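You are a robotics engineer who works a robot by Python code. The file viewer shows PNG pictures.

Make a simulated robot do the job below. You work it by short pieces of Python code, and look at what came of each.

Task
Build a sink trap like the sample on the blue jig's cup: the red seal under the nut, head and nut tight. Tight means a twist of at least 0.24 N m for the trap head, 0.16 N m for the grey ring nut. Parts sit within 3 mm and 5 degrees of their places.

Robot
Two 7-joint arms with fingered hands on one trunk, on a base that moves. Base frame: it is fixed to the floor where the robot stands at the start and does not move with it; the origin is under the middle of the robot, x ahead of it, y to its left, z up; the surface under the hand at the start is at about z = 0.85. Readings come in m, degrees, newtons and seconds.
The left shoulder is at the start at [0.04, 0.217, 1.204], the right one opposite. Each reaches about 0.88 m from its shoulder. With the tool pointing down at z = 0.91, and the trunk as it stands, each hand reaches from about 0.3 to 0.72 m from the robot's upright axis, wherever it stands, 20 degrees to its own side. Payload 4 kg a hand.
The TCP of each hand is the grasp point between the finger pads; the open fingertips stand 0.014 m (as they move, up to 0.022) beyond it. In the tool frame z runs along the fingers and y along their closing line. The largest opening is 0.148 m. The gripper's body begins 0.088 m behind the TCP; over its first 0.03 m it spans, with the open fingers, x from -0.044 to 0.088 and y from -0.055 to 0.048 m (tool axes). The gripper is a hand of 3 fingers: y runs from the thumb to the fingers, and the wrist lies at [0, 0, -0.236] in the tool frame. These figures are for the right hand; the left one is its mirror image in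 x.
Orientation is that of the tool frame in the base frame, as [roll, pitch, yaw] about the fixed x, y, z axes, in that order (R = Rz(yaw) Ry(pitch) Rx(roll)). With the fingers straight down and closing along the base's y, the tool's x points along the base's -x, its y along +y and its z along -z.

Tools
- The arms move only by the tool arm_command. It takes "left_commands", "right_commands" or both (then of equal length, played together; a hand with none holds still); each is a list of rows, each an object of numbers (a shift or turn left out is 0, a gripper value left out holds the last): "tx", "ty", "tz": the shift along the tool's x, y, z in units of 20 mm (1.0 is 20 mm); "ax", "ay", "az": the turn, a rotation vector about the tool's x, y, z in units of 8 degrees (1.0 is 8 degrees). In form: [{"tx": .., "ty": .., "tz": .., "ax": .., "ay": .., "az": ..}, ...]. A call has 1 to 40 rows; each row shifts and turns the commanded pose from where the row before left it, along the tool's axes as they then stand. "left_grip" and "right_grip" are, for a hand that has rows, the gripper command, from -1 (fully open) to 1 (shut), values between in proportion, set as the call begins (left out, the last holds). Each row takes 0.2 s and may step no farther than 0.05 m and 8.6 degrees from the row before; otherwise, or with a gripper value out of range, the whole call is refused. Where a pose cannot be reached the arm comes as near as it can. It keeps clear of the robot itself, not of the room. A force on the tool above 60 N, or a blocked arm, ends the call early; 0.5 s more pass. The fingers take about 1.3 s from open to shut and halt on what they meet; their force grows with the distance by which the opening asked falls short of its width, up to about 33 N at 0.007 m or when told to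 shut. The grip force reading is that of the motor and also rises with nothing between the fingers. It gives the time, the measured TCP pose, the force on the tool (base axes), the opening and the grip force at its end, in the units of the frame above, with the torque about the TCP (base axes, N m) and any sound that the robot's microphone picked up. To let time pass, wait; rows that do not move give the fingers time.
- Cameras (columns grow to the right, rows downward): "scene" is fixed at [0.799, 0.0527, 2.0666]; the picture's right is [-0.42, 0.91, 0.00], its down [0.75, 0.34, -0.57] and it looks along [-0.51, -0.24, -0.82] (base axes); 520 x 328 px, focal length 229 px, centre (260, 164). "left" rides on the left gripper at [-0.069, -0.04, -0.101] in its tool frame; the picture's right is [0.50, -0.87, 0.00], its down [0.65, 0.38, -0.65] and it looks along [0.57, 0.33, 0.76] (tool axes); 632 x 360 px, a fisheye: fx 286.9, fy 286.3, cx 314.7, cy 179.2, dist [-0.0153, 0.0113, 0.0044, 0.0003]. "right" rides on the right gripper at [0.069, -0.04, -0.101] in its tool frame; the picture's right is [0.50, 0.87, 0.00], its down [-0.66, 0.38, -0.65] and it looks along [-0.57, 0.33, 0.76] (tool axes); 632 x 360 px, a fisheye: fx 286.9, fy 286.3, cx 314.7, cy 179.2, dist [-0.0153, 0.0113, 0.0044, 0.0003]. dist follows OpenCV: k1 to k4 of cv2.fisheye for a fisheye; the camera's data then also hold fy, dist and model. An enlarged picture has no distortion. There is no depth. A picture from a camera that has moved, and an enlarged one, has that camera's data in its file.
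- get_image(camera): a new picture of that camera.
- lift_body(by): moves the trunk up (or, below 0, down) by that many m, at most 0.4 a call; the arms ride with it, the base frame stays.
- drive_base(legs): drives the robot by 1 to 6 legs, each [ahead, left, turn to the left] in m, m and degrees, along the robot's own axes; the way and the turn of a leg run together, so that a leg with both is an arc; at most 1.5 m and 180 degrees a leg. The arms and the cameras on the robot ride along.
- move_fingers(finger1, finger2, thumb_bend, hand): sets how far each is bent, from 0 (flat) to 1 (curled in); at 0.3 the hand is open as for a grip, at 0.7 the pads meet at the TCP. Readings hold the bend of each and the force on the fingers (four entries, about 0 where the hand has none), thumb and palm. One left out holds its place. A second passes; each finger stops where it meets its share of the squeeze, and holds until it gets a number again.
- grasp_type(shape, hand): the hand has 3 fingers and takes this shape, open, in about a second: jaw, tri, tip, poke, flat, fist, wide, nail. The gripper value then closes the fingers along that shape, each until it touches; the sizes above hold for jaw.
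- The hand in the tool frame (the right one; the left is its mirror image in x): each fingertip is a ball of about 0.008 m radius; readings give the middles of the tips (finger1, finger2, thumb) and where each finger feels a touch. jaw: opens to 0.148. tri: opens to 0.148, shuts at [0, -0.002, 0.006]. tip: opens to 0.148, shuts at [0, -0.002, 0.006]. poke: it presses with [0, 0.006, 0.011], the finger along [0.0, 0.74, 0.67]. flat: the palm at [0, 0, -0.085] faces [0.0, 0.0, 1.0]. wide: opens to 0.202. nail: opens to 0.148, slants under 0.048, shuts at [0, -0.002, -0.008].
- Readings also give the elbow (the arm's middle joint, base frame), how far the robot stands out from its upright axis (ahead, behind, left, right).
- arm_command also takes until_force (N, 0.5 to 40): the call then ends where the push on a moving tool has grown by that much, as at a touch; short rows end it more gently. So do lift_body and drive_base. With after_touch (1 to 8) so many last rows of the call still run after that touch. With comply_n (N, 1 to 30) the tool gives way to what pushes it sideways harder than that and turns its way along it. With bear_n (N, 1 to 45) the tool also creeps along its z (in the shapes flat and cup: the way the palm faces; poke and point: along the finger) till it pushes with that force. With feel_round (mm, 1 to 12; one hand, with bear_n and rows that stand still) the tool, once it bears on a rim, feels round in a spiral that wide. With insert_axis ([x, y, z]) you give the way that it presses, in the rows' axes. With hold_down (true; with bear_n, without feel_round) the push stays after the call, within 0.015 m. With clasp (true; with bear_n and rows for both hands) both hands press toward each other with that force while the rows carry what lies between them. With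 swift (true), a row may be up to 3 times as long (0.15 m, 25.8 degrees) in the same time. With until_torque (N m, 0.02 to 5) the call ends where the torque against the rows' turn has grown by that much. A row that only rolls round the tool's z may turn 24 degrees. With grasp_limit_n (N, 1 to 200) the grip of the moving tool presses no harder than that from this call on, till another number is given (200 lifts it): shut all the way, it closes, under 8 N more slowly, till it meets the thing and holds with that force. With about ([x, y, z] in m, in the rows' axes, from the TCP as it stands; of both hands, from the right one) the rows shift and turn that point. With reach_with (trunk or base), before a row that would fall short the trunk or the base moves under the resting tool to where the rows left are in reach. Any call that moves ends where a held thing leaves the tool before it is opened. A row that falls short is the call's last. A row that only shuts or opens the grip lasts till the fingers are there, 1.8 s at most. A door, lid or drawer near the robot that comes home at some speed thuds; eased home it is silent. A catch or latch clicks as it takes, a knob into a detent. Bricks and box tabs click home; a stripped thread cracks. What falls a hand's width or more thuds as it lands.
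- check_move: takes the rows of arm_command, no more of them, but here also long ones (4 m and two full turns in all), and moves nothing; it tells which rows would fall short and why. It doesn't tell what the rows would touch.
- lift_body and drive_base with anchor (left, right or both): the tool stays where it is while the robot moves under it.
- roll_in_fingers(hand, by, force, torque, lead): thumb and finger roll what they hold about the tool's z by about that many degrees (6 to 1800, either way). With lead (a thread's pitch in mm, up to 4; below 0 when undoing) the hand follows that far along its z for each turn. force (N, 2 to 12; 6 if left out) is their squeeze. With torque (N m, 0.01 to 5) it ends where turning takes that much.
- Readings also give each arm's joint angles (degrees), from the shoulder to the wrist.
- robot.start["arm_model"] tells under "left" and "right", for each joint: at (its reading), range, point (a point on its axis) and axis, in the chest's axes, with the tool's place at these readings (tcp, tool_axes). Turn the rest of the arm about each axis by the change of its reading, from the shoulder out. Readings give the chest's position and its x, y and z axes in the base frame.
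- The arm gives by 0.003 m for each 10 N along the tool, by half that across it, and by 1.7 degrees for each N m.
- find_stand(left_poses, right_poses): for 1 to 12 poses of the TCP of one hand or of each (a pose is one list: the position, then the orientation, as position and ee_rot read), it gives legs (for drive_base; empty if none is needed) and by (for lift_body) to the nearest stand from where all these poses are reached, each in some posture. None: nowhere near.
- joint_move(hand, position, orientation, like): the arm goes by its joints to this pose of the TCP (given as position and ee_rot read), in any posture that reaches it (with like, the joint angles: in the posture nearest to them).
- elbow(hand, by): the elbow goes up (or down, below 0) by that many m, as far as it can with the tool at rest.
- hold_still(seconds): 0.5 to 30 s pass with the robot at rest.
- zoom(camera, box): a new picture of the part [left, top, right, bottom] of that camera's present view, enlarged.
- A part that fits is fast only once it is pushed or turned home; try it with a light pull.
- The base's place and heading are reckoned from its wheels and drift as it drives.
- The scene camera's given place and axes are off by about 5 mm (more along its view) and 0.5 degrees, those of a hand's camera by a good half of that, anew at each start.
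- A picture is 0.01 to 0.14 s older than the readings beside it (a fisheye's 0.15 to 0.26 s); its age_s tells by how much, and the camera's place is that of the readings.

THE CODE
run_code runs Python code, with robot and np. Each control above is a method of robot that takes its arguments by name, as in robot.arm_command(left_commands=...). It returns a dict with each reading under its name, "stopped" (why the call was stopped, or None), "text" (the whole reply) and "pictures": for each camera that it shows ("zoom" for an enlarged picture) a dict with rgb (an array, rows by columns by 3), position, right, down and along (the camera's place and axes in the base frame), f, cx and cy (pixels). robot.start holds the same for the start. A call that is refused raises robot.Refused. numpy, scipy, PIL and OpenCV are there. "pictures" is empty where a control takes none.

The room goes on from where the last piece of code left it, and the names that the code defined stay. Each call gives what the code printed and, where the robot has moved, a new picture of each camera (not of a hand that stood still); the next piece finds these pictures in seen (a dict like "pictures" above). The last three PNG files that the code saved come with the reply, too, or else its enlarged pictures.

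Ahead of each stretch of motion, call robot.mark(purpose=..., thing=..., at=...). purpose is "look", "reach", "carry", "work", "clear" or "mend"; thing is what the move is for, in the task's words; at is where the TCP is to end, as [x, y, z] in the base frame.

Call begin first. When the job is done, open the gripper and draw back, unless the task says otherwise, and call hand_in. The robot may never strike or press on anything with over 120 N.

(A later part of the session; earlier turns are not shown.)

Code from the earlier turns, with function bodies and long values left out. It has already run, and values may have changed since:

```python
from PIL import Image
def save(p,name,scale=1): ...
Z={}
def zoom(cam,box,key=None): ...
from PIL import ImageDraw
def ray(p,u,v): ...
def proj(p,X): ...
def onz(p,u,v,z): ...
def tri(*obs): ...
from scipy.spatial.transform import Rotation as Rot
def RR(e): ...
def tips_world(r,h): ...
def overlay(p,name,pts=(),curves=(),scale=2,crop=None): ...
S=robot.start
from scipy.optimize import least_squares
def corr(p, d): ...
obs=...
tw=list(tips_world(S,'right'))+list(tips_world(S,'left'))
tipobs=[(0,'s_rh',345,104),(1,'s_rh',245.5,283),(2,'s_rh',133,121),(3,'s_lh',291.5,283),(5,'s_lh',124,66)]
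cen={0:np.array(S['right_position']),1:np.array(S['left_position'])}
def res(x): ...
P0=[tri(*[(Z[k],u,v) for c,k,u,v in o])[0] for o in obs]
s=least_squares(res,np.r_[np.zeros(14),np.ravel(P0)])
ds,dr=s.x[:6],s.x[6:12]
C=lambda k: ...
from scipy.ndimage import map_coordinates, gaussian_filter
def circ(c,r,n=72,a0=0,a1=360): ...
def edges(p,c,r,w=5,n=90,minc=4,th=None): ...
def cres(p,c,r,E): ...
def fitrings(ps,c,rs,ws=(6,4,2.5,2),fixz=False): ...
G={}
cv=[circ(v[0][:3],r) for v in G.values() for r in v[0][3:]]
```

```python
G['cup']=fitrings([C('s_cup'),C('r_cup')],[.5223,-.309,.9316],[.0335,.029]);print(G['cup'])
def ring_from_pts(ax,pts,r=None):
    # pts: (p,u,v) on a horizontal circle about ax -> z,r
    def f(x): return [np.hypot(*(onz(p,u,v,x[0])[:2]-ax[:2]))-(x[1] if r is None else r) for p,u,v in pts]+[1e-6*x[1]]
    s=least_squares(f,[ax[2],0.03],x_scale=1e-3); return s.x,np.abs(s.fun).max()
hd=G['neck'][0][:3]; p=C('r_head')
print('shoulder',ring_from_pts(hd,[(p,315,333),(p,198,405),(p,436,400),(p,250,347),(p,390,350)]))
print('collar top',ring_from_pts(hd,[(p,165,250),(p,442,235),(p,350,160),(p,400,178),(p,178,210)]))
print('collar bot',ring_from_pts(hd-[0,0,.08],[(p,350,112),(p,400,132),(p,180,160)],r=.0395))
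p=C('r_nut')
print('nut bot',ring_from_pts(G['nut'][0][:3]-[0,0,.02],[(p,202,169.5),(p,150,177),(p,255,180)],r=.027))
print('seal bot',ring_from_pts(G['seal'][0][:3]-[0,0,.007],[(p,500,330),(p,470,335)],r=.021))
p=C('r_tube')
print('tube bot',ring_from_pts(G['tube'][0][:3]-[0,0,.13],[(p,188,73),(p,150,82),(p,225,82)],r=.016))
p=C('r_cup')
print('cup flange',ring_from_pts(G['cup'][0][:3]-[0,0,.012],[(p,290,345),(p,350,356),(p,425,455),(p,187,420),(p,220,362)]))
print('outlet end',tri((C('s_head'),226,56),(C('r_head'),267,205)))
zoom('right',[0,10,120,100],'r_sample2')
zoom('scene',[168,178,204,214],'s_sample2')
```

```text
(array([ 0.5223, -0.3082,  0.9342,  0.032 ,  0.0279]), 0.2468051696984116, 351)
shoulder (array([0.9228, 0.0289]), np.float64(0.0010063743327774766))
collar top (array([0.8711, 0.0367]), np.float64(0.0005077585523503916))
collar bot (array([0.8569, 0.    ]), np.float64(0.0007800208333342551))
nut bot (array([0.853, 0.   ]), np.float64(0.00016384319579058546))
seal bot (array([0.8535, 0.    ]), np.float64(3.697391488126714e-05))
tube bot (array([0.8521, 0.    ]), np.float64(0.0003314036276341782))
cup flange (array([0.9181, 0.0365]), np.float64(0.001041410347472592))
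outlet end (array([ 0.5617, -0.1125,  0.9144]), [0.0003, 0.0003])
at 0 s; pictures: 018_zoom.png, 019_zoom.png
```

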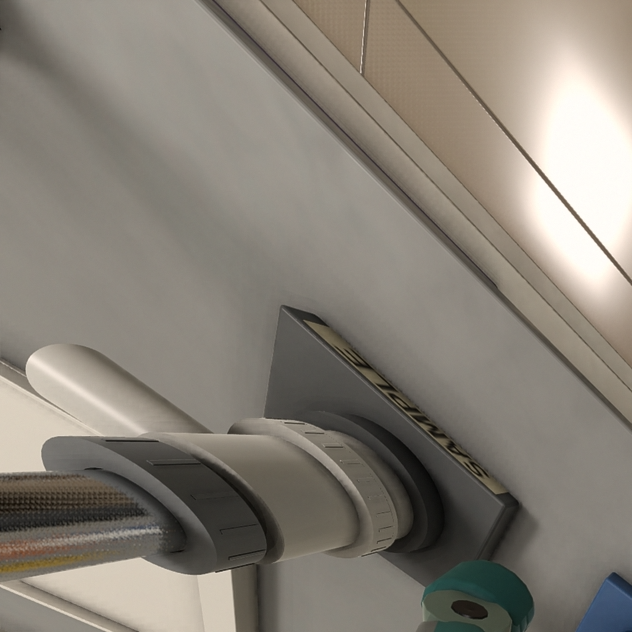

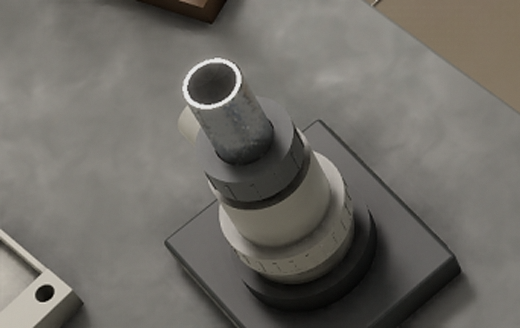

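```python
ps=C('s_sample2'); pr=C('r_sample2')
cs=[onz(C('s_sample'),u,v,.8712) for u,v in[(274,99),(376,200),(165,186),(267,297)]]
print(np.array(cs)); ax=np.mean(cs,0); print(ax)
o,d=ray(ps,212,83); t=(ax[:2]-o[:2])@d[:2]/(d[:2]@d[:2]); print('tube top',o+t*d)
print('tube fit',fitrings([ps],o+t*d,[.016,.0138],ws=(3,2,2),fixz=True))
a=np.r_[ax[:2],1.03]
print('nut top',ring_from_pts(a,[(pr,45,452),(pr,215,545),(pr,200,572),(pr,150,478),(pr,100,446),(ps,250,181),(ps,295,135),(ps,202,150)]))
print('nut top r',ring_from_pts(a,[(pr,45,452),(pr,215,545),(pr,150,478),(pr,100,446)],r=.027))
print('collar top',ring_from_pts(a-[0,0,.09],[(pr,229,430),(pr,366,535),(pr,310,455),(pr,345,492)]))
cv=[circ(np.r_[ax[:2],z],r) for z,r in[(.920,.037),(.938,.037),(.990,.029),(.993,.027),(1.017,.027),(1.077,.016)]]
overlay(ps,'a.png',curves=cv);overlay(pr,'b.png',curves=cv)
P=[[.61,-.069,.93],[.522,-.308,1.0],[.499,-.085,.97],[.522,-.308,1.16],[.703,-.048,.865],[.693,-.145,.87]]
print(robot.find_stand(right_poses=[p+[180,0,180] for p in P])['text'])
```

```text
[[ 0.3936 -0.5826  0.8712]
 [ 0.4372 -0.4472  0.8712]
 [ 0.5037 -0.6187  0.8712]
 [ 0.5486 -0.4816  0.8712]]
[ 0.4708 -0.5325  0.8712]
tube top [ 0.471  -0.5326  1.0843]
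tube fit (array([ 0.4711, -0.5329,  1.0843,  0.0153,  0.0128]), 0.008482360179018737, 181)
nut top (array([1.0206, 0.026 ]), np.float64(0.002324124977005959))
nut top r (array([1.0217, 0.    ]), np.float64(0.0016333833808758955))
collar top (array([0.9449, 0.0338]), np.float64(0.0022657094469668362))
legs: [[0.15, 0.075, 0.0]]
by: 0.0
at 0 s; pictures: scene, a.png, b.png
```

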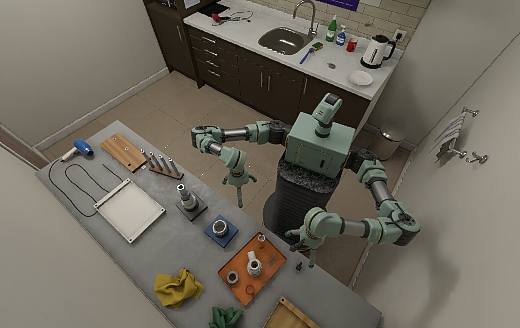

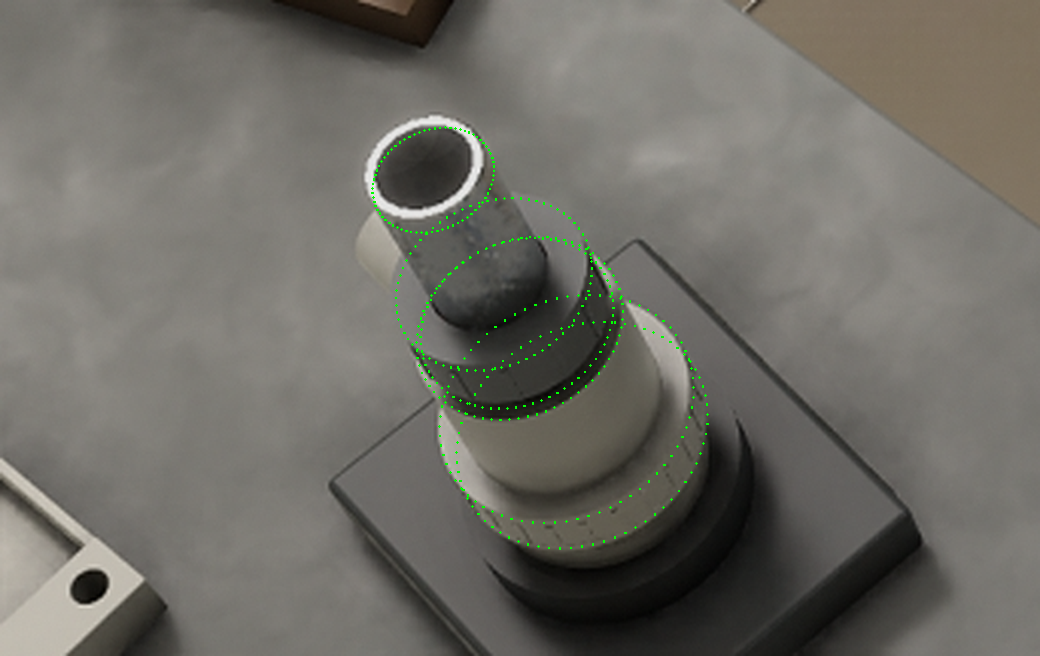

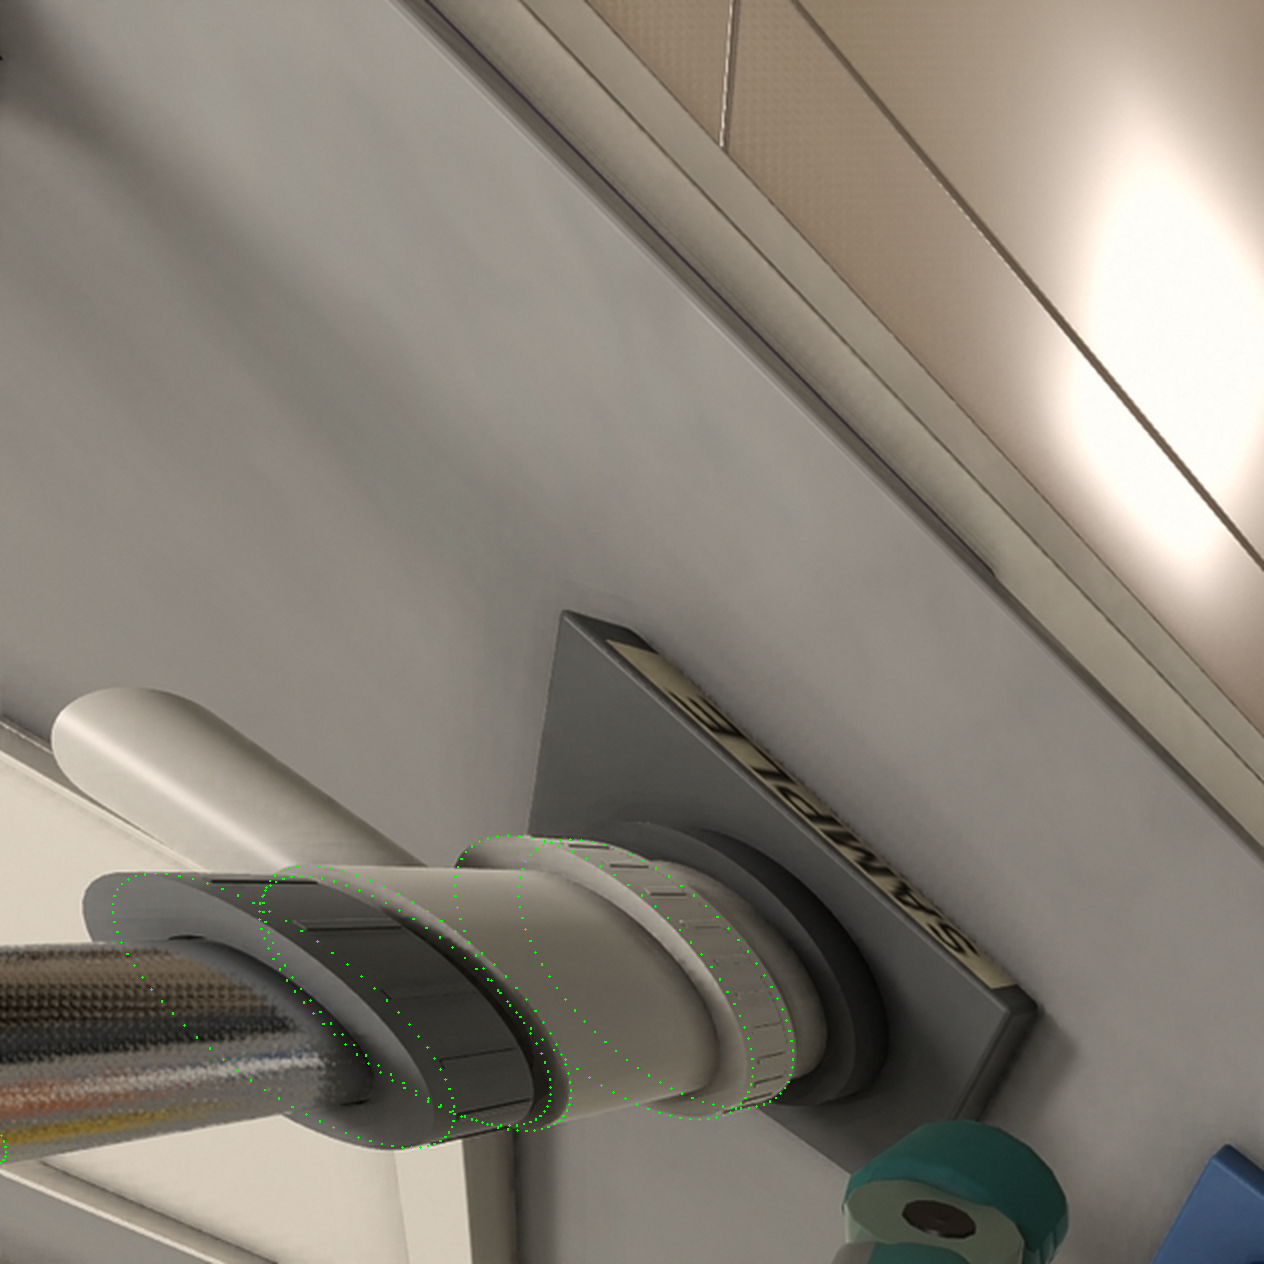

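```python
def Rdown(yaw): return RR([180,0,yaw])
def rows_from(p0,R0,poses):
    rows=[];p=np.array(p0,float);R=R0
    for q,Q in poses:
        t=R.T@(np.array(q)-p)/0.02; a=np.degrees(Rot.from_matrix(R.T@Q).as_rotvec())/8
        rows.append(dict(tx=float(t[0]),ty=float(t[1]),tz=float(t[2]),ax=float(a[0]),ay=float(a[1]),az=float(a[2])))
        p=np.array(q,float);R=Q
    return rows
def lin(wps,step=.08,dyaw=40):
    out=[]
    for a,b in zip(wps[:-1],wps[1:]):
        a=np.array(a,float);b=np.array(b,float)
        n=int(max(1,np.ceil(np.linalg.norm(b[:3]-a[:3])/step),np.ceil(abs(b[3]-a[3])/dyaw)))
        out+=[((a+(b-a)*k/n)[:3],Rdown((a+(b-a)*k/n)[3])) for k in range(1,n+1)]
    return out
sh=np.array([.10,.10,0,0])
p0=np.array(S['right_position']);R0_=RR(S['right_ee_rot'])
st=np.r_[p0,180]
for y1 in (380,420,450):
    w=[st,np.array([.61,-.069,1.03,330])-sh,np.array([.61,-.069,.92,330])-sh,np.array([.61,-.069,1.03,330])-sh,np.array([.522,-.308,1.0,y1])-sh,np.array([.522,-.308,.99,y1-340])-sh]
    r=robot.check_move(right_commands=rows_from(p0,R0_,lin(w)))
    print(y1,len(lin(w)),r['text'])
w=[st,np.array([.703,-.048,.95,300])-sh,np.array([.703,-.048,.86,300])-sh,np.array([.693,-.145,.87,360])-sh,np.array([.522,-.308,1.17,380])-sh,np.array([.499,-.085,.97,300])-sh]
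print(robot.check_move(right_commands=rows_from(p0,R0_,lin(w)))['text'])
print('sample outlet',tri((ps,181,124),(pr,45,350)))
```

```text
380 21 right hand would fall short: row 21 (row 21: joint 5, 7 at its end (1 is at the shoulder); short by 0.001 m and 29.0 degrees; another posture of the arm reaches the last pose; with reach_with the robot looks for a place from which the rows are in reach)
right fingertips at the last pose, as now bent (base frame): [[0.501, -0.393, 0.985], [0.392, -0.485, 0.985], [0.368, -0.345, 0.985]]
420 21 every row is in reach
right fingertips at the last pose, as now bent (base frame): [[0.473, -0.345, 0.985], [0.448, -0.485, 0.985], [0.34, -0.393, 0.985]]
450 21 every row is in reach
right fingertips at the last pose, as now bent (base frame): [[0.435, -0.327, 0.985], [0.483, -0.46, 0.985], [0.343, -0.436, 0.985]]
every row is in reach
right fingertips at the last pose, as now bent (base frame): [[0.397, -0.266, 0.965], [0.327, -0.143, 0.965], [0.469, -0.143, 0.965]]
sample outlet (array([ 0.4539, -0.6172,  0.9503]), [0.0053, 0.0053])
at 0 s; pictures: scene
```

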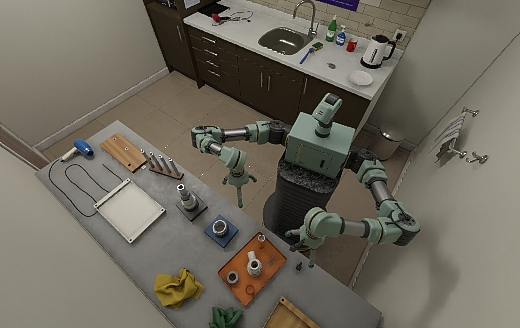

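```python
def brief(r,h='right'):
    print('t',r['time'],'stopped',r['stopped'])
    for k in ['position','ee_rot','force','ft_torque','grip_width','gripper_force','bend','finger forces','fingertips','joint angles']:
        print(' ',k,r.get(h+'_'+k))
    known=set(S.keys())
    for k in r:
        if k not in known: print('  +',k,r[k])
robot.mark(purpose='reach',thing='trap head',at=[0.473,-0.157,1.12])
r=robot.drive_base(legs=[[0.10,0.10,0]])
print(r['text']); last=r
```

```text
time: 2.2
left_position: [0.5751, 0.2037, 1.1203]
left_ee_rot: [179.9, -0.1, 179.8]
left_force: [0.0, -1.0, 0.3]
left_ft_torque: [0.01, 0.0, -0.03]
left_grip_width: 0.1478
left_gripper_force: 0.0
left_shape: jaw
left_bend: [0.3, 0.3, 0.3]
left_finger forces: [0.0, 0.1, 0.0, 0.0, 0.0, 0.1]
left_fingertips: [[-0.0712, 0.041, 0.0057], [0.0712, 0.0412, 0.0064], [0.0001, -0.082, 0.0061]]
left_joint angles: [110.1, 27.4, -90.4, 98.1, -111.2, 118.4, -58.3]
left_elbow: [0.4567, 0.4544, 1.3206]
right_position: [0.4711, -0.1592, 1.1222]
right_ee_rot: [179.9, 0.0, 179.8]
right_force: [0.2, 0.3, -0.5]
right_ft_torque: [0.01, -0.01, -0.03]
right_grip_width: 0.1477
right_gripper_force: 0.0
right_shape: jaw
right_bend: [0.3, 0.3, 0.3]
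right_finger forces: [0.0, 0.1, 0.0, 0.0, 0.0, 0.0]
right_fingertips: [[0.0722, 0.0408, 0.0061], [-0.0705, 0.0411, 0.006], [0.0005, -0.0821, 0.0058]]
right_joint angles: [102.1, 54.8, -72.6, 123.7, -121.0, 138.3, 110.8]
right_elbow: [0.3636, -0.3967, 1.264]
trunk travel left (down, up): [-0.375, 0.131]
robot x, y, heading: [0.0996, 0.1047, -0.2]
stands out: [0.571, 0.276, 0.418, 0.57]
chest position: [0.1039, 0.0978, 1.2034]
chest axes: [[1.0, -0.0028, -0.0037], [0.0028, 1.0, 0.0013], [0.0037, -0.0014, 1.0]]
at 2 s; pictures: scene, right, left
```

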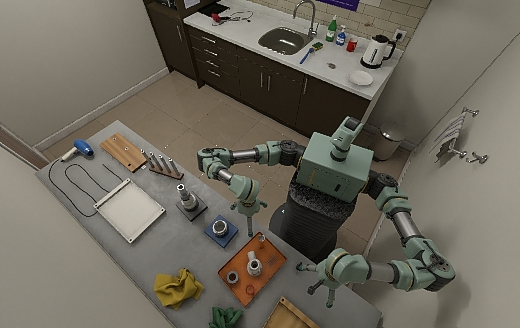

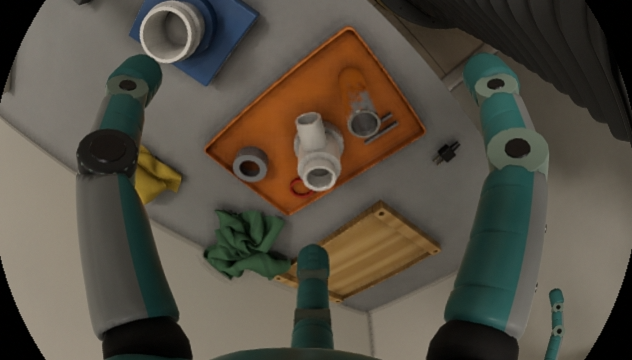

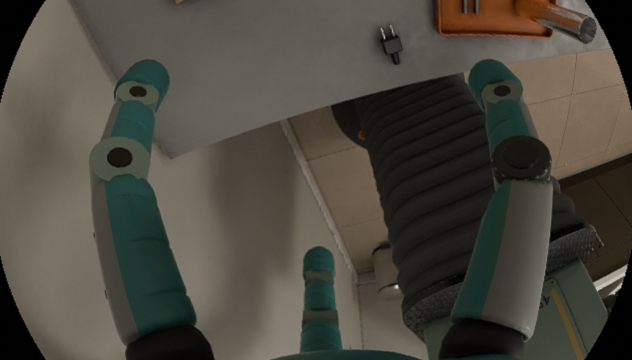

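```python
V={}  # views of the right camera after the drive
def zoom_at(X,rad,key,cam='right',base=None):
    p=base or robot.get_image(camera=cam)['pictures'][cam]
    X=np.array(X,float); u,v=proj(p,X)[0]
    dist=np.linalg.norm(X-p['position']); h=max(rad/dist*p['f']*1.1,30)
    H,W=p['rgb'].shape[:2]
    box=[int(max(0,u-h)),int(max(0,v-h)),int(min(W,u+h)),int(min(H,v+h))]
    q=zoom(cam,box); V[key]=q; return q
POS={k:G[k][0][:3].copy() for k in G}
b=seen['right']
for k,rad in[('cup',.05),('neck',.04),('nut',.045),('tube',.03),('seal',.035)]:
    zoom_at(POS[k],rad,'v1_'+k,base=b)
cv=[circ(v[0][:3],r) for v in G.values() for r in v[0][3:]]
for n,k in zip('abc',['cup','neck','nut']): overlay(corr(V['v1_'+k],dr),n+'.png',curves=cv,scale=1)
```

```text
at 2 s; pictures: a.png, b.png, c.png
```

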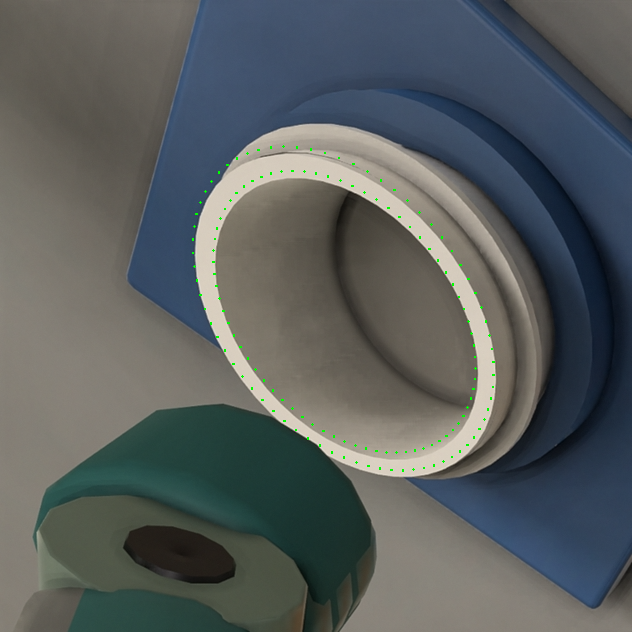

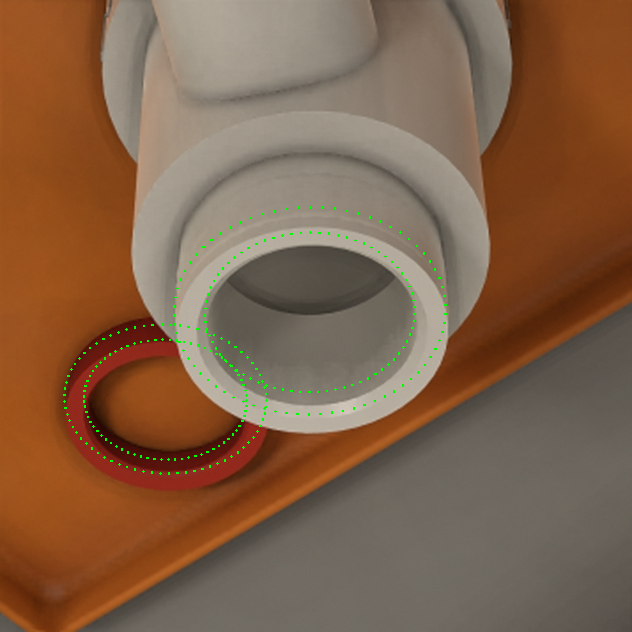

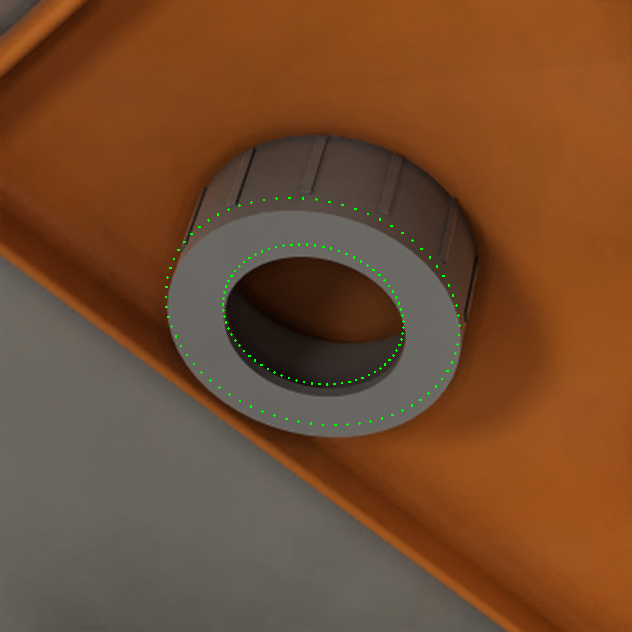

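```python
YAW=[180.0]
def cur(r=None):
    r=r or last
    R=RR(r['right_ee_rot']); y=np.degrees(np.arctan2(R[1,0],R[0,0]))
    y+=360*np.round((YAW[0]-y)/360)
    return np.array(r['right_position']),R,y
def gv(w): return float(np.clip(1-2*w/0.148,-1,1))
def plan(wps,vmax=.035,wmax=8.3,blend=.03,nmin=2,tilt=None):
    p0,R0,y0=cur(); W=np.array([np.r_[p0,y0]]+[list(w) for w in wps],float)
    sc=np.array([1,1,1,vmax/wmax])
    L=[max(np.linalg.norm((b-a)[:3]),abs(b[3]-a[3])*sc[3],1e-6) for a,b in zip(W[:-1],W[1:])]
    cum=np.r_[0,np.cumsum(L)]; s=np.linspace(0,cum[-1],600)
    D=np.array([np.interp(s,cum,W[:,i]) for i in range(4)]).T
    if len(W)>2 and blend>0:
        k=max(1,int(blend/cum[-1]*600)); k=min(k,250)
        E=np.r_[2*D[0]-D[k:0:-1],D,2*D[-1]-D[-2:-k-2:-1]]
        D=np.array([np.convolve(E[:,i],np.ones(2*k+1)/(2*k+1),'valid') for i in range(4)]).T
    dl=np.maximum(np.linalg.norm(np.diff(D[:,:3],axis=0),axis=1),np.abs(np.diff(D[:,3]))*sc[3]); cl=np.r_[0,np.cumsum(dl)]
    for n in range(nmin,200):
        v=np.minimum(1,np.minimum(np.arange(n)+.7,n-np.arange(n)-.3)/2.2); u=np.cumsum(v)/v.sum()
        if (v/v.sum()).max()*cl[-1]<=vmax: break
    Q=np.array([np.interp(u*cl[-1],cl+1e-12*np.arange(len(cl)),D[:,i]) for i in range(4)]).T
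    T=np.eye(3) if tilt is None else tilt
    e0=Rot.from_matrix(Rdown(y0).T@R0).as_rotvec(); e1=Rot.from_matrix(T).as_rotvec()
    poses=[(q[:3],Rdown(q[3])@Rot.from_rotvec(e0+(e1-e0)*uu).as_matrix()) for q,uu in zip(Q,u)]
    return rows_from(p0,R0,poses),Q
def go(wps,grip=None,vmax=.035,wmax=8.3,blend=.03,nmin=2,tilt=None,extra=0,check=True,quiet=False,**kw):
    global last
    rows,Q=plan(wps,vmax,wmax,blend,nmin,tilt); rows+=[{}]*extra
    assert len(rows)<=40,len(rows)
    if check:
        t=robot.check_move(right_commands=rows)['text']
        if 'every row is in reach' not in t: raise RuntimeError(t)
    if grip is not None: kw['right_grip']=grip
    last=robot.arm_command(right_commands=rows,**kw)
    YAW[0]=Q[-1,3]
    if not quiet: brief(last)
    return last
robot.mark(purpose='reach',thing='trap head',at=[.612,-.068,.912])
go([[.612,-.068,1.01,312.4]],grip=gv(.10))
```

```text
t 7.1 stopped None
  position [0.6111, -0.0661, 1.0103]
  ee_rot [179.9, 0.0, -47.9]
  force [-0.2, 0.9, 0.3]
  ft_torque [0.02, 0.0, 0.0]
  grip_width 0.0999
  gripper_force 0.0
  bend [0.43, 0.43, 0.43]
  finger forces [0.0, 0.0, 0.1, 0.0, 0.0, 0.1]
  fingertips [[0.0505, 0.0289, 0.0059], [-0.0503, 0.0292, 0.0057], [-0.0003, -0.0581, 0.0059]]
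  joint angles [99.5, 34.5, -96.2, 98.2, -116.5, 106.9, -13.1]
  + right joints allow a turn about the tool's z of [210.0, -160.0]
at 7 s; pictures: scene, right
```

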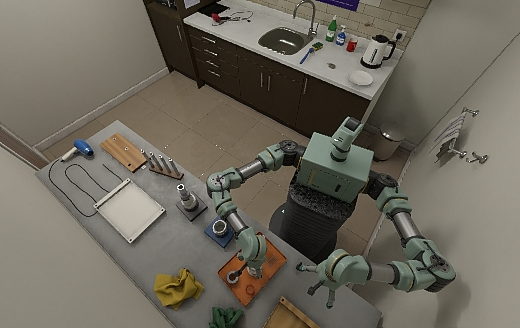

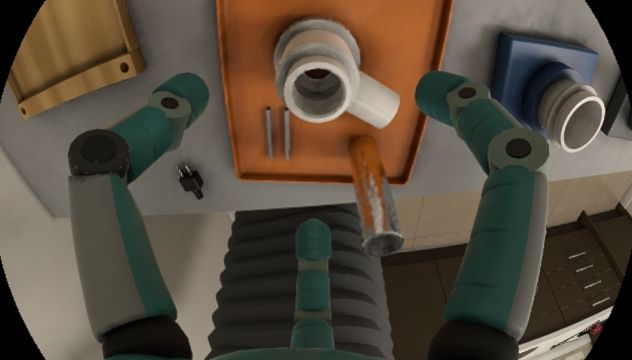

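```python
b=seen['right']
for k,rad in[('cup',.05),('neck',.035),('tube',.025)]:
    zoom_at(POS[k]+[.002,.001,0],rad,'v2_'+k,base=b)
cv=[circ(v[0][:3]+[.002,.001,0],r) for v in G.values() for r in v[0][3:]]
for n,k in zip('abc',['cup','neck','tube']): overlay(corr(V['v2_'+k],dr),n+'.png',curves=cv,scale=1)
print(last['text'])
```

```text
time: 7.1
left_position: [0.575, 0.2056, 1.1208]
left_ee_rot: [179.9, -0.2, 179.8]
left_force: [0.4, -0.2, 0.9]
left_ft_torque: [-0.01, 0.01, -0.02]
left_grip_width: 0.1478
left_gripper_force: 0.1
left_shape: jaw
left_bend: [0.3, 0.3, 0.3]
left_finger forces: [0.0, 0.0, 0.1, 0.1, 0.0, 0.0]
left_fingertips: [[-0.0712, 0.041, 0.0057], [0.0712, 0.0412, 0.0064], [0.0001, -0.082, 0.0061]]
left_joint angles: [110.1, 27.4, -90.4, 98.3, -111.2, 118.4, -58.2]
left_elbow: [0.458, 0.4575, 1.3211]
right_position: [0.6111, -0.0661, 1.0103]
right_ee_rot: [179.9, 0.0, -47.9]
right_force: [-0.2, 0.9, 0.3]
right_ft_torque: [0.02, 0.0, 0.0]
right_grip_width: 0.0999
right_gripper_force: 0.0
right_shape: jaw
right_bend: [0.43, 0.43, 0.43]
right_finger forces: [0.0, 0.0, 0.1, 0.0, 0.0, 0.1]
right_fingertips: [[0.0505, 0.0289, 0.0059], [-0.0503, 0.0292, 0.0057], [-0.0003, -0.0581, 0.0059]]
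right_joint angles: [99.5, 34.5, -96.2, 98.2, -116.5, 106.9, -13.1]
right_elbow: [0.453, -0.2965, 1.2531]
right joints allow a turn about the tool's z of: [210.0, -160.0]
trunk travel left (down, up): [-0.375, 0.131]
robot x, y, heading: [0.0996, 0.1047, -0.2]
stands out: [0.617, 0.276, 0.419, 0.467]
chest position: [0.1035, 0.0997, 1.2027]
chest axes: [[1.0, -0.0027, -0.0049], [0.0027, 1.0, 0.0003], [0.0049, -0.0003, 1.0]]
at 7 s; pictures: a.png, b.png, c.png
```

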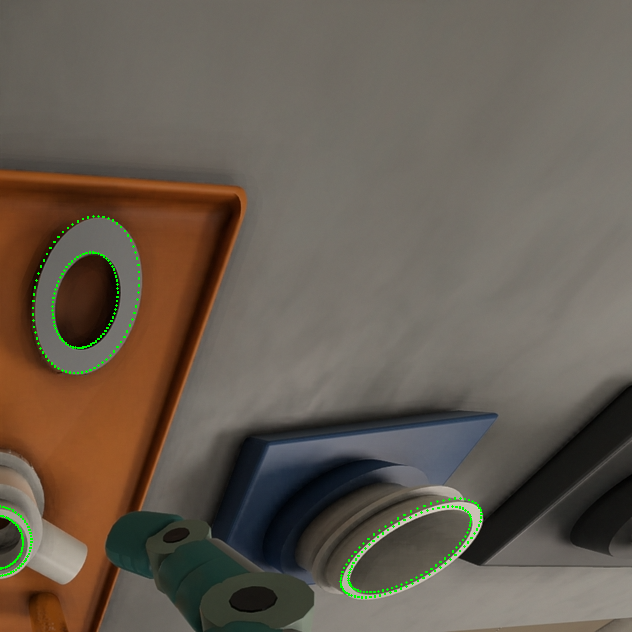

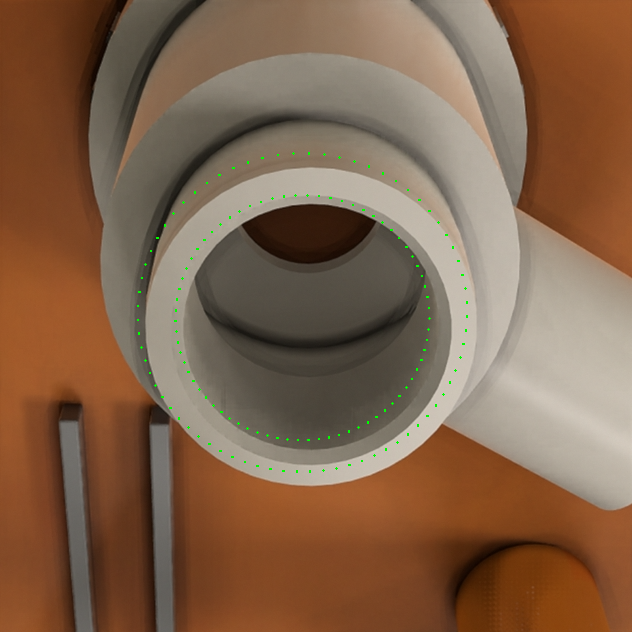

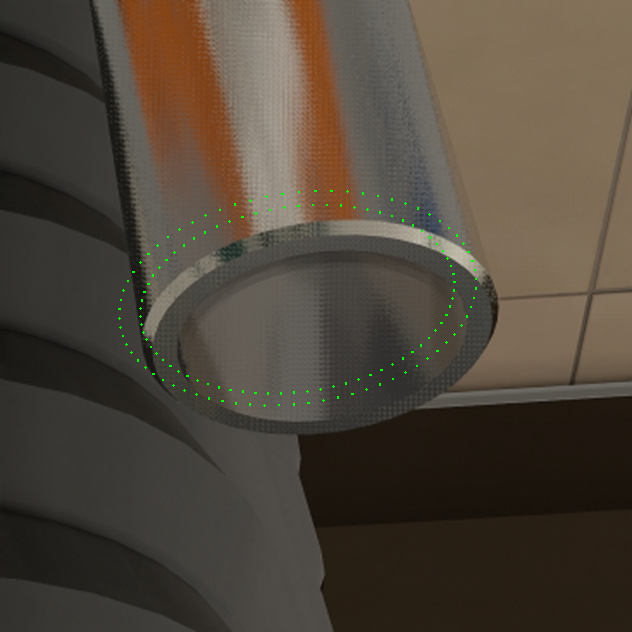

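```python
def gradimg(p):
    if '_gm' not in p:
        g=[gaussian_filter(p['rgb'][...,i].astype(float),1.2) for i in range(3)]
        p['_gm']=np.sqrt(sum(np.gradient(a,axis=0)**2+np.gradient(a,axis=1)**2 for a in g))
    return p['_gm']
def lock(p,c,rs,rng=.006,st=.0004):
    gm=np.minimum(gradimg(p),8); best=(-1,None); c=np.array(c,float)
    base=np.concatenate([circ(c,r,48) for r in rs])
    for dx in np.arange(-rng,rng+1e-9,st):
        for dy in np.arange(-rng,rng+1e-9,st):
            uv=proj(p,base+[dx,dy,0]); sc=map_coordinates(gm,[uv[:,1],uv[:,0]],order=1).mean()
            if sc>best[0]: best=(sc,np.array([dx,dy,0]))
    x=c+best[1]
    for w in (5,3,2):
        Es=[edges(p,x,r,w) for r in rs]
        s=least_squares(lambda y:np.concatenate([cres(p,y,r,E) for r,E in zip(rs,Es) if len(E)]+[[(y[2]-c[2])/.01]]),x,loss='cauchy',f_scale=.7,x_scale=1e-3); x=s.x
    Es=[edges(p,x,r,2) for r in rs]
    Es=[E[np.abs(cres(p,x,r,E))<1.3] if len(E) else E for r,E in zip(rs,Es)]
    return x,Es,float(np.median(np.abs(s.fun)))
RAD={'cup':[.032,.028],'neck':[.021,.018],'nut':[.027,.0166],'tube':[.0151,.0128],'seal':[.021,.0167]}
OBS=[] # (kind, view id, picture, object, edges)
def addobs(kind,vid,p,k,off=(0,0,0),rng=.006):
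    q=corr(p,ds if kind=='s' else dr)
    x,Es,m=lock(q,POS[k]+off,RAD[k],rng)
    print(vid,k,x,[len(E) for E in Es],round(m,2)); OBS.append((kind,vid,p,k,Es)); return q,x
for k,a,b_ in[('cup','s_cup','r_cup'),('neck','s_head','r_head'),('nut','s_nut','r_nut'),('tube','s_tube','r_tube'),('seal','s_nut','r_nut')]:
    addobs('s','s',Z[a],k,rng=.002); addobs('r0','v0',Z[b_],k,rng=.002)
for k in POS: addobs('r','v1',V['v1_'+k],k,(.002,.001,0))
for k in['cup','neck','tube']: addobs('r','v2',V['v2_'+k],k)
addobs('r','v2',V['v2_cup'],'nut');
```

```text
s cup [ 0.5215 -0.3096  0.9306] [81, 90] 0.24
v0 cup [ 0.5228 -0.3082  0.9335] [89, 88] 0.02
s neck [ 0.6104 -0.0682  0.9467] [90, 34] 0.21
v0 neck [ 0.6084 -0.0697  0.9422] [88, 65] 0.28
s nut [ 0.6924 -0.1455  0.875 ] [90, 90] 0.01
v0 nut [ 0.6932 -0.1449  0.8764] [89, 90] 0.01
s tube [ 0.5019 -0.0834  0.9964] [90, 90] 0.22
v0 tube [ 0.4968 -0.0867  0.985 ] [75, 90] 0.24
s seal [ 0.7029 -0.0479  0.8597] [90, 83] 0.26
v0 seal [ 0.7013 -0.0486  0.8624] [60, 33] 0.52
v1 cup [ 0.5233 -0.3073  0.9349] [84, 90] 0.24
v1 neck [ 0.6092 -0.0687  0.9446] [88, 51] 0.26
v1 nut [ 0.6939 -0.144   0.8786] [89, 90] 0.23
v1 tube [ 0.498  -0.0853  0.9871] [73, 89] 0.45
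v1 seal [ 0.7045 -0.0465  0.8627] [68, 3] 0.19
v2 cup [ 0.5221 -0.3085  0.9346] [90, 90] 0.22
v2 neck [ 0.6079 -0.0683  0.9385] [24, 36] 0.54
v2 tube [ 0.5    -0.085   0.9852] [78, 63] 0.5
v2 nut [ 0.6936 -0.145   0.8782] [90, 90] 0.01
at 7 s; pictures: none, as the robot has not moved
```

```python
def move_cam(p,t,w,about):
    Q=Rot.from_rotvec(w).as_matrix(); q=dict(p)
    q['position']=about+Q@(p['position']-about)+t
    for k in('right','down','along'): q[k]=Q@p[k]
    return q
CAL=dict(ds=ds.copy(),dr=dr.copy(),od=np.zeros(3),vn={})
def cam(kind,vid,p,c=None):
    c=c or CAL
    q=corr(p,c['ds'] if kind=='s' else c['dr'])
    if vid in c['vn']: q=move_cam(q,c['vn'][vid][:3],c['vn'][vid][3:],q['position'])
    if kind=='r0': q=move_cam(q,np.r_[c['od'][:2],0],[0,0,c['od'][2]],np.zeros(3))
    return q
SIGT,SIGR=.0003,np.radians(.07)
def BA(iters=2,w=2.5,verbose=True):
    global OBS
    keys=list(POS); vids=sorted({o[1] for o in OBS if o[0]!='s'})
    for it in range(iters):
        def unpack(x):
            c=dict(ds=x[:6],dr=x[6:12],od=x[12:15],vn={v:x[15+6*i:21+6*i] for i,v in enumerate(vids)}); i=15+6*len(vids); P={};Rr={}
            for k in keys:
                P[k]=x[i:i+3]; n=len(RAD[k]); Rr[k]=x[i+3:i+3+n]; i+=3+n
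            return c,P,Rr
        x0=np.concatenate([CAL['ds'],CAL['dr'],CAL['od']]+[CAL['vn'].get(v,np.zeros(6)) for v in vids]+[np.r_[POS[k],RAD[k]] for k in keys])
        def f(x):
            c,P,Rr=unpack(x); r=[]
            for kind,vid,p,k,Es in OBS:
                q=cam(kind,vid,p,c)
                for rr,E in zip(Rr[k],Es):
                    if len(E)>10:
                        e=cres(q,P[k],rr,E); r.append(np.sign(e)*np.sqrt(np.log1p(e**2))*0.5)
            r+=[c['ds'][:3]/.008,c['ds'][3:]/np.radians(.6),c['dr'][:3]/.003,c['dr'][3:]/np.radians(.3),c['od']/[.005,.005,.005]]
            for v in vids: r+=[c['vn'][v][:3]/SIGT,c['vn'][v][3:]/SIGR]
            r.append((x-x0)*1.0)
            return np.concatenate(r)
        s=least_squares(f,x0,x_scale=1e-3,max_nfev=40)
        c,P,Rr=unpack(s.x); CAL.update(c)
        for k in keys: POS[k]=P[k].copy(); RAD[k]=list(Rr[k])
        OBS=[(kind,vid,p,k,[edges(cam(kind,vid,p),POS[k],r,w) for r in RAD[k]]) for kind,vid,p,k,Es in OBS]
    cov=np.linalg.inv(s.jac.T@s.jac); sd=np.sqrt(np.diag(cov))
    if verbose:
        print('dr',CAL['dr'],'sd',sd[6:12]);print('ds',CAL['ds'],'od',CAL['od'])
        for v in vids: print(v,CAL['vn'][v])
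        for k in keys: print(k,POS[k],np.array(RAD[k]))
        print([(vid,k,[round(float(np.median(np.abs(cres(cam(kind,vid,p),POS[k],r,E)))),2) if len(E) else None for r,E in zip(RAD[k],Es)]) for kind,vid,p,k,Es in OBS])
RAD['neck']=[.0213]; OBS=[(a,b_,c,k,Es[:1] if k=='neck' else Es) for a,b_,c,k,Es in OBS]
BA(4,4); 
cv=[circ(POS[k],r) for k in POS for r in RAD[k]]
overlay(cam('r','v2',V['v2_neck']),'a.png',curves=cv,scale=1);overlay(cam('r','v2',V['v2_tube']),'b.png',curves=cv,scale=1);overlay(cam('r','v1',V['v1_seal']),'c.png',curves=cv,scale=1)
```

```text
dr [ 0.0019  0.0032  0.0035 -0.0006 -0.0017 -0.0001] sd [0.0008 0.002  0.0021 0.0009 0.003  0.0034]
ds [-0.0089 -0.0106  0.0021 -0.0018 -0.0024 -0.0108] od [ 0.0006  0.0014 -0.0011]
v0 [ 0.      0.      0.0004  0.0004 -0.0014 -0.0001]
v1 [ 0.      0.     -0.0003 -0.0004  0.0012 -0.0004]
v2 [-0.     -0.     -0.0001 -0.     -0.0002  0.0005]
cup [ 0.5231 -0.3074  0.9383] [0.0319 0.0279]
neck [ 0.6105 -0.0683  0.9456] [0.0212]
nut [ 0.6937 -0.1444  0.8813] [0.027  0.0166]
tube [ 0.499  -0.0846  0.9875] [0.0152 0.013 ]
seal [ 0.7044 -0.0468  0.8654] [0.021  0.0171]
[('s', 'cup', [0.0, 0.25]), ('v0', 'cup', [0.25, 0.0]), ('s', 'neck', [0.0]), ('v0', 'neck', [0.25]), ('s', 'nut', [0.0, 0.25]), ('v0', 'nut', [0.0, 0.0]), ('s', 'tube', [0.25, 0.0]), ('v0', 'tube', [0.25, 0.25]), ('s', 'seal', [0.0, 0.25]), ('v0', 'seal', [0.0, 0.25]), ('v1', 'cup', [0.0, 0.0]), ('v1', 'neck', [0.0]), ('v1', 'nut', [0.0, 0.25]), ('v1', 'tube', [0.25, 0.25]), ('v1', 'seal', [0.0, 0.25]), ('v2', 'cup', [0.25, 0.0]), ('v2', 'neck', [0.25]), ('v2', 'tube', [0.25, 0.25]), ('v2', 'nut', [0.0, 0.25])]
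at 7 s; pictures: a.png, b.png, c.png
```

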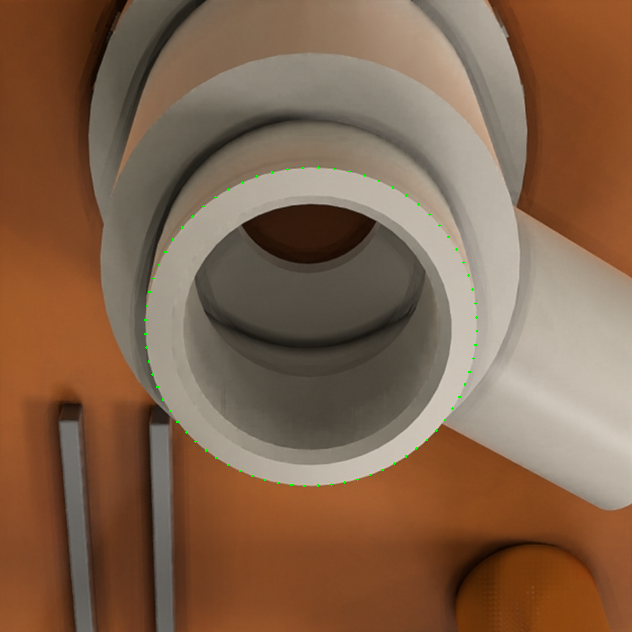

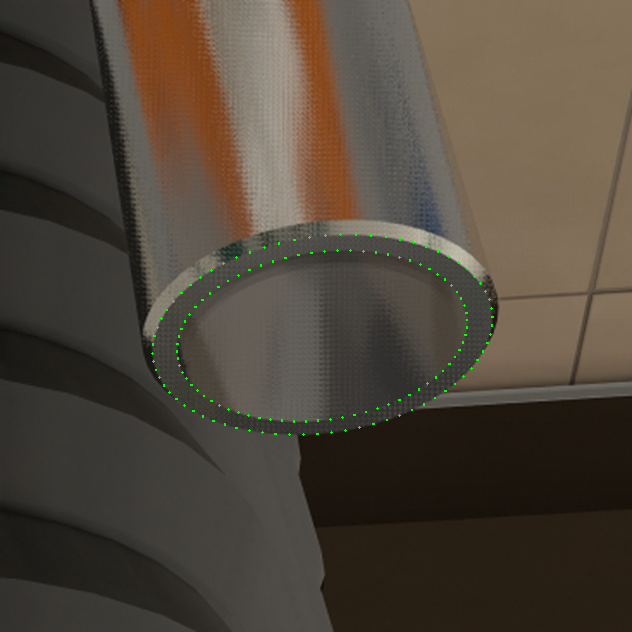

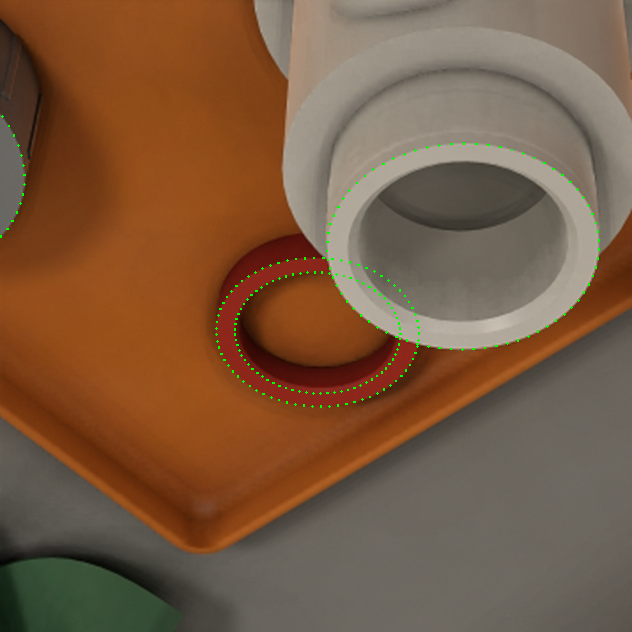

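```python
h=POS['neck']
go([[h[0],h[1],0.920,312.4]],grip=gv(.085),vmax=.025)
```

```text
t 8.8 stopped None
  position [0.61, -0.0678, 0.9205]
  ee_rot [179.8, 0.1, -47.6]
  force [0.1, 0.2, -0.5]
  ft_torque [-0.01, -0.01, -0.04]
  grip_width 0.0848
  gripper_force 0.0
  bend [0.47, 0.47, 0.47]
  finger forces [0.1, 0.1, 0.0, 0.0, 0.1, 0.0]
  fingertips [[0.0436, 0.0257, 0.0057], [-0.0441, 0.0249, 0.0065], [0.0012, -0.0496, 0.0058]]
  joint angles [89.8, 34.5, -98.1, 98.0, -121.5, 98.4, -9.2]
  + right joints allow a turn about the tool's z of [210.0, -170.0]
at 9 s; pictures: scene, right
```

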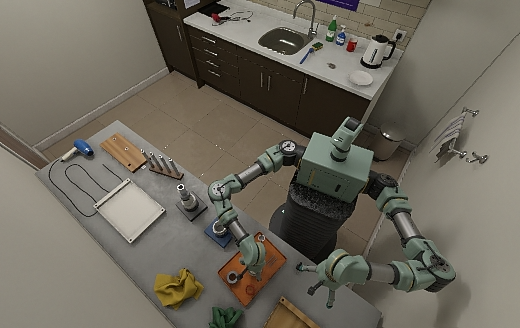

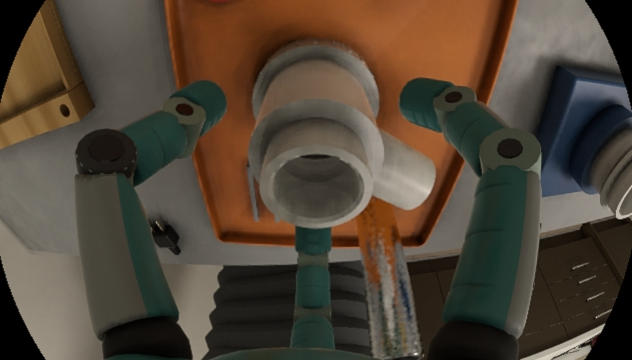

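```python
zoom_at(POS['neck']-[0,0,.01],.04,'v3_neck',base=seen['right'])
q,x=addobs('r','v3',V['v3_neck'],'neck',rng=.003)
last=robot.arm_command(right_commands=[{}],right_grip=1.0); brief(last); print(last['text'][-700:])
```

```text
v3 neck [ 0.6111 -0.0699  0.9451] [27] 0.91
t 10.7 stopped None
  position [0.6103, -0.0679, 0.9202]
  ee_rot [179.9, 0.1, -47.6]
  force [0.7, -0.4, 0.2]
  ft_torque [-0.01, -0.03, 0.0]
  grip_width 0.0514
  gripper_force 32.8
  bend [0.56, 0.57, 0.56]
  finger forces [29.8, 29.4, 0.0, 0.0, 29.7, 0.0]
  fingertips [[0.0304, 0.0179, 0.0064], [-0.0278, 0.0163, 0.0054], [-0.0003, -0.0305, 0.0052]]
  joint angles [89.7, 34.5, -98.0, 98.0, -121.6, 98.4, -9.2]
  + left_mean force [0.03, -0.11, 0.0]
  + right_mean force [-0.06, 0.1, -0.13]
  + right_touch [[0.0257, 0.0161, 0.0063], [-0.0237, 0.0152, 0.0062], [0.0004, -0.0273, 0.0051]]
  + right joints allow a turn about the tool's z of [210.0, -170.0]
_bend: [0.56, 0.57, 0.56]
right_finger forces: [29.8, 29.4, 0.0, 0.0, 29.7, 0.0]
right_fingertips: [[0.0304, 0.0179, 0.0064], [-0.0278, 0.0163, 0.0054], [-0.0003, -0.0305, 0.0052]]
right_touch: [[0.0257, 0.0161, 0.0063], [-0.0237, 0.0152, 0.0062], [0.0004, -0.0273, 0.0051]]
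right_joint angles: [89.7, 34.5, -98.0, 98.0, -121.6, 98.4, -9.2]
right_elbow: [0.4575, -0.2984, 1.198]
right joints allow a turn about the tool's z of: [210.0, -170.0]
trunk travel left (down, up): [-0.375, 0.131]
robot x, y, heading: [0.0996, 0.1047, -0.2]
stands out: [0.618, 0.276, 0.419, 0.469]
chest position: [0.1037, 0.0997, 1.2027]
chest axes: [[1.0, -0.0027, -0.0051], [0.0027, 1.0, 0.0003], [0.0051, -0.0003, 1.0]]
at 11 s; pictures: scene, right, 043_zoom.png
```

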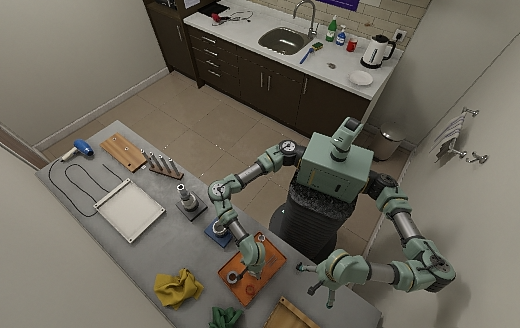

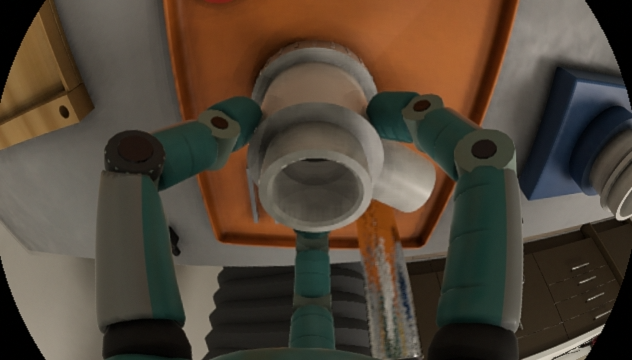

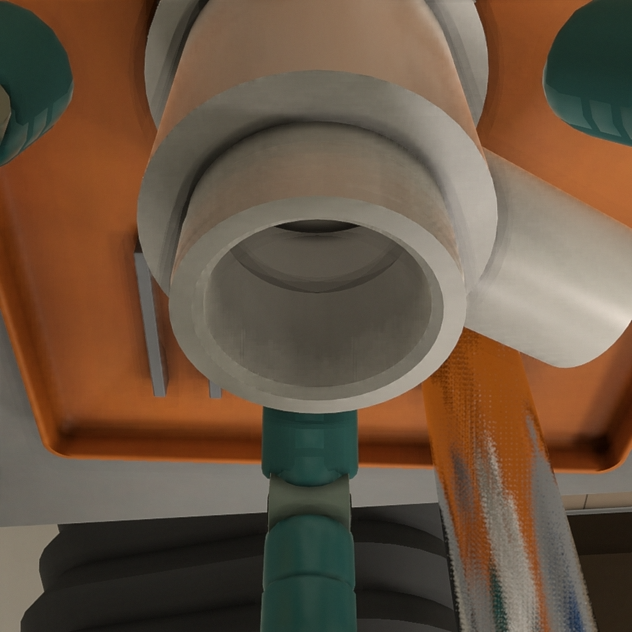

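```python
def frame_cam(p,o,Q):
    # express camera p in a frame with origin o and axes Q (columns)
    q=dict(p); q['position']=Q.T@(p['position']-o)
    for k in('right','down','along'): q[k]=Q.T@p[k]
    return q
def tiltQ(t): return Rot.from_rotvec([t[0],t[1],0]).as_matrix()
def fitpose(ps,c,rings,t=(0,0),ws=(10,7,5,3,2),free=(),tsig=None,zsig=None):
    # rings: (dz,r); free: indices of rings whose dz and r are fitted
    x=np.r_[c,t,np.ravel([rings[i] for i in free])]; c0=np.array(c)
    def rg(x):
        R_=[list(a) for a in rings]
        for j,i in enumerate(free): R_[i]=x[5+2*j:7+2*j]
        return R_
    for p in ps: edges(p,c,.01,2,n=4)
    for w in ws:
        Es=[[edges(frame_cam(p,x[:3],tiltQ(x[3:5])),[0,0,dz],r,w,n=120,minc=2.5) for dz,r in rg(x)] for p in ps]
        def f(y):
            out=[]
            for p,EE in zip(ps,Es):
                q=frame_cam(p,y[:3],tiltQ(y[3:5]))
                out+=[cres(q,[0,0,dz],r,E) for (dz,r),E in zip(rg(y),EE) if len(E)]
            if tsig: out.append((y[3:5]-t)/tsig)
            if zsig: out.append([(y[2]-c0[2])/zsig])
            return np.concatenate(out)
        s=least_squares(f,x,loss='cauchy',f_scale=.7,x_scale=1e-3); x=s.x
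    return x,rg(x),float(np.median(np.abs(s.fun))),[[len(E) for E in EE] for EE in Es]
def ringcurves(x,rings): return [circ([0,0,dz],r,90)@tiltQ(x[3:5]).T+x[:3] for dz,r in rings]
# head profile from the free-standing views
ps=[cam('r','v2',V['v2_neck']),cam('r','v1',V['v1_neck']),cam('r0','v0',Z['r_head']),cam('s','s',Z['s_head'])]
x,HR,m,n=fitpose(ps,POS['neck'],[(0,.0212),(-.018,.029),(-.069,.037)],free=(1,2),tsig=1e-4)
print(x,HR,m,n)
q=cam('r','v3',V['v3_neck'])
x3=fitpose([q],POS['neck'],HR,ws=(16,10,7,5,3,2));print('v3',x3[0],x3[2:])
zoom_at(POS['neck']-[0,0,.025],.05,'v4_head',base=seen['right'])
q4=cam('r','v4',V['v4_head'])
x4=fitpose([q4],x3[0][:3],HR,ws=(16,10,7,5,3,2));print('v4',x4[0],x4[2:])
overlay(q,'a.png',curves=ringcurves(x3[0],HR),scale=1);overlay(q4,'b.png',curves=ringcurves(x4[0],HR),scale=1);overlay(ps[0],'c.png',curves=ringcurves(x,HR),scale=1)
```

```text
[ 0.6104 -0.0683  0.9455  0.      0.     -0.019   0.0289 -0.07    0.0365] [[0, 0.0212], array([-0.019 ,  0.0289]), array([-0.07  ,  0.0365])] 0.24907400810456048 [[116, 88, 44], [119, 88, 39], [118, 88, 65], [120, 108, 103]]
v3 [ 0.6095 -0.0677  0.9439 -0.0334 -0.0133] (0.6495317206996942, [[45, 15, 38]])
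v4 [ 0.6106 -0.07    0.9441  0.0032  0.0012] (0.23418108726164016, [[116, 77, 55]])
at 11 s; pictures: a.png, b.png, c.png
```

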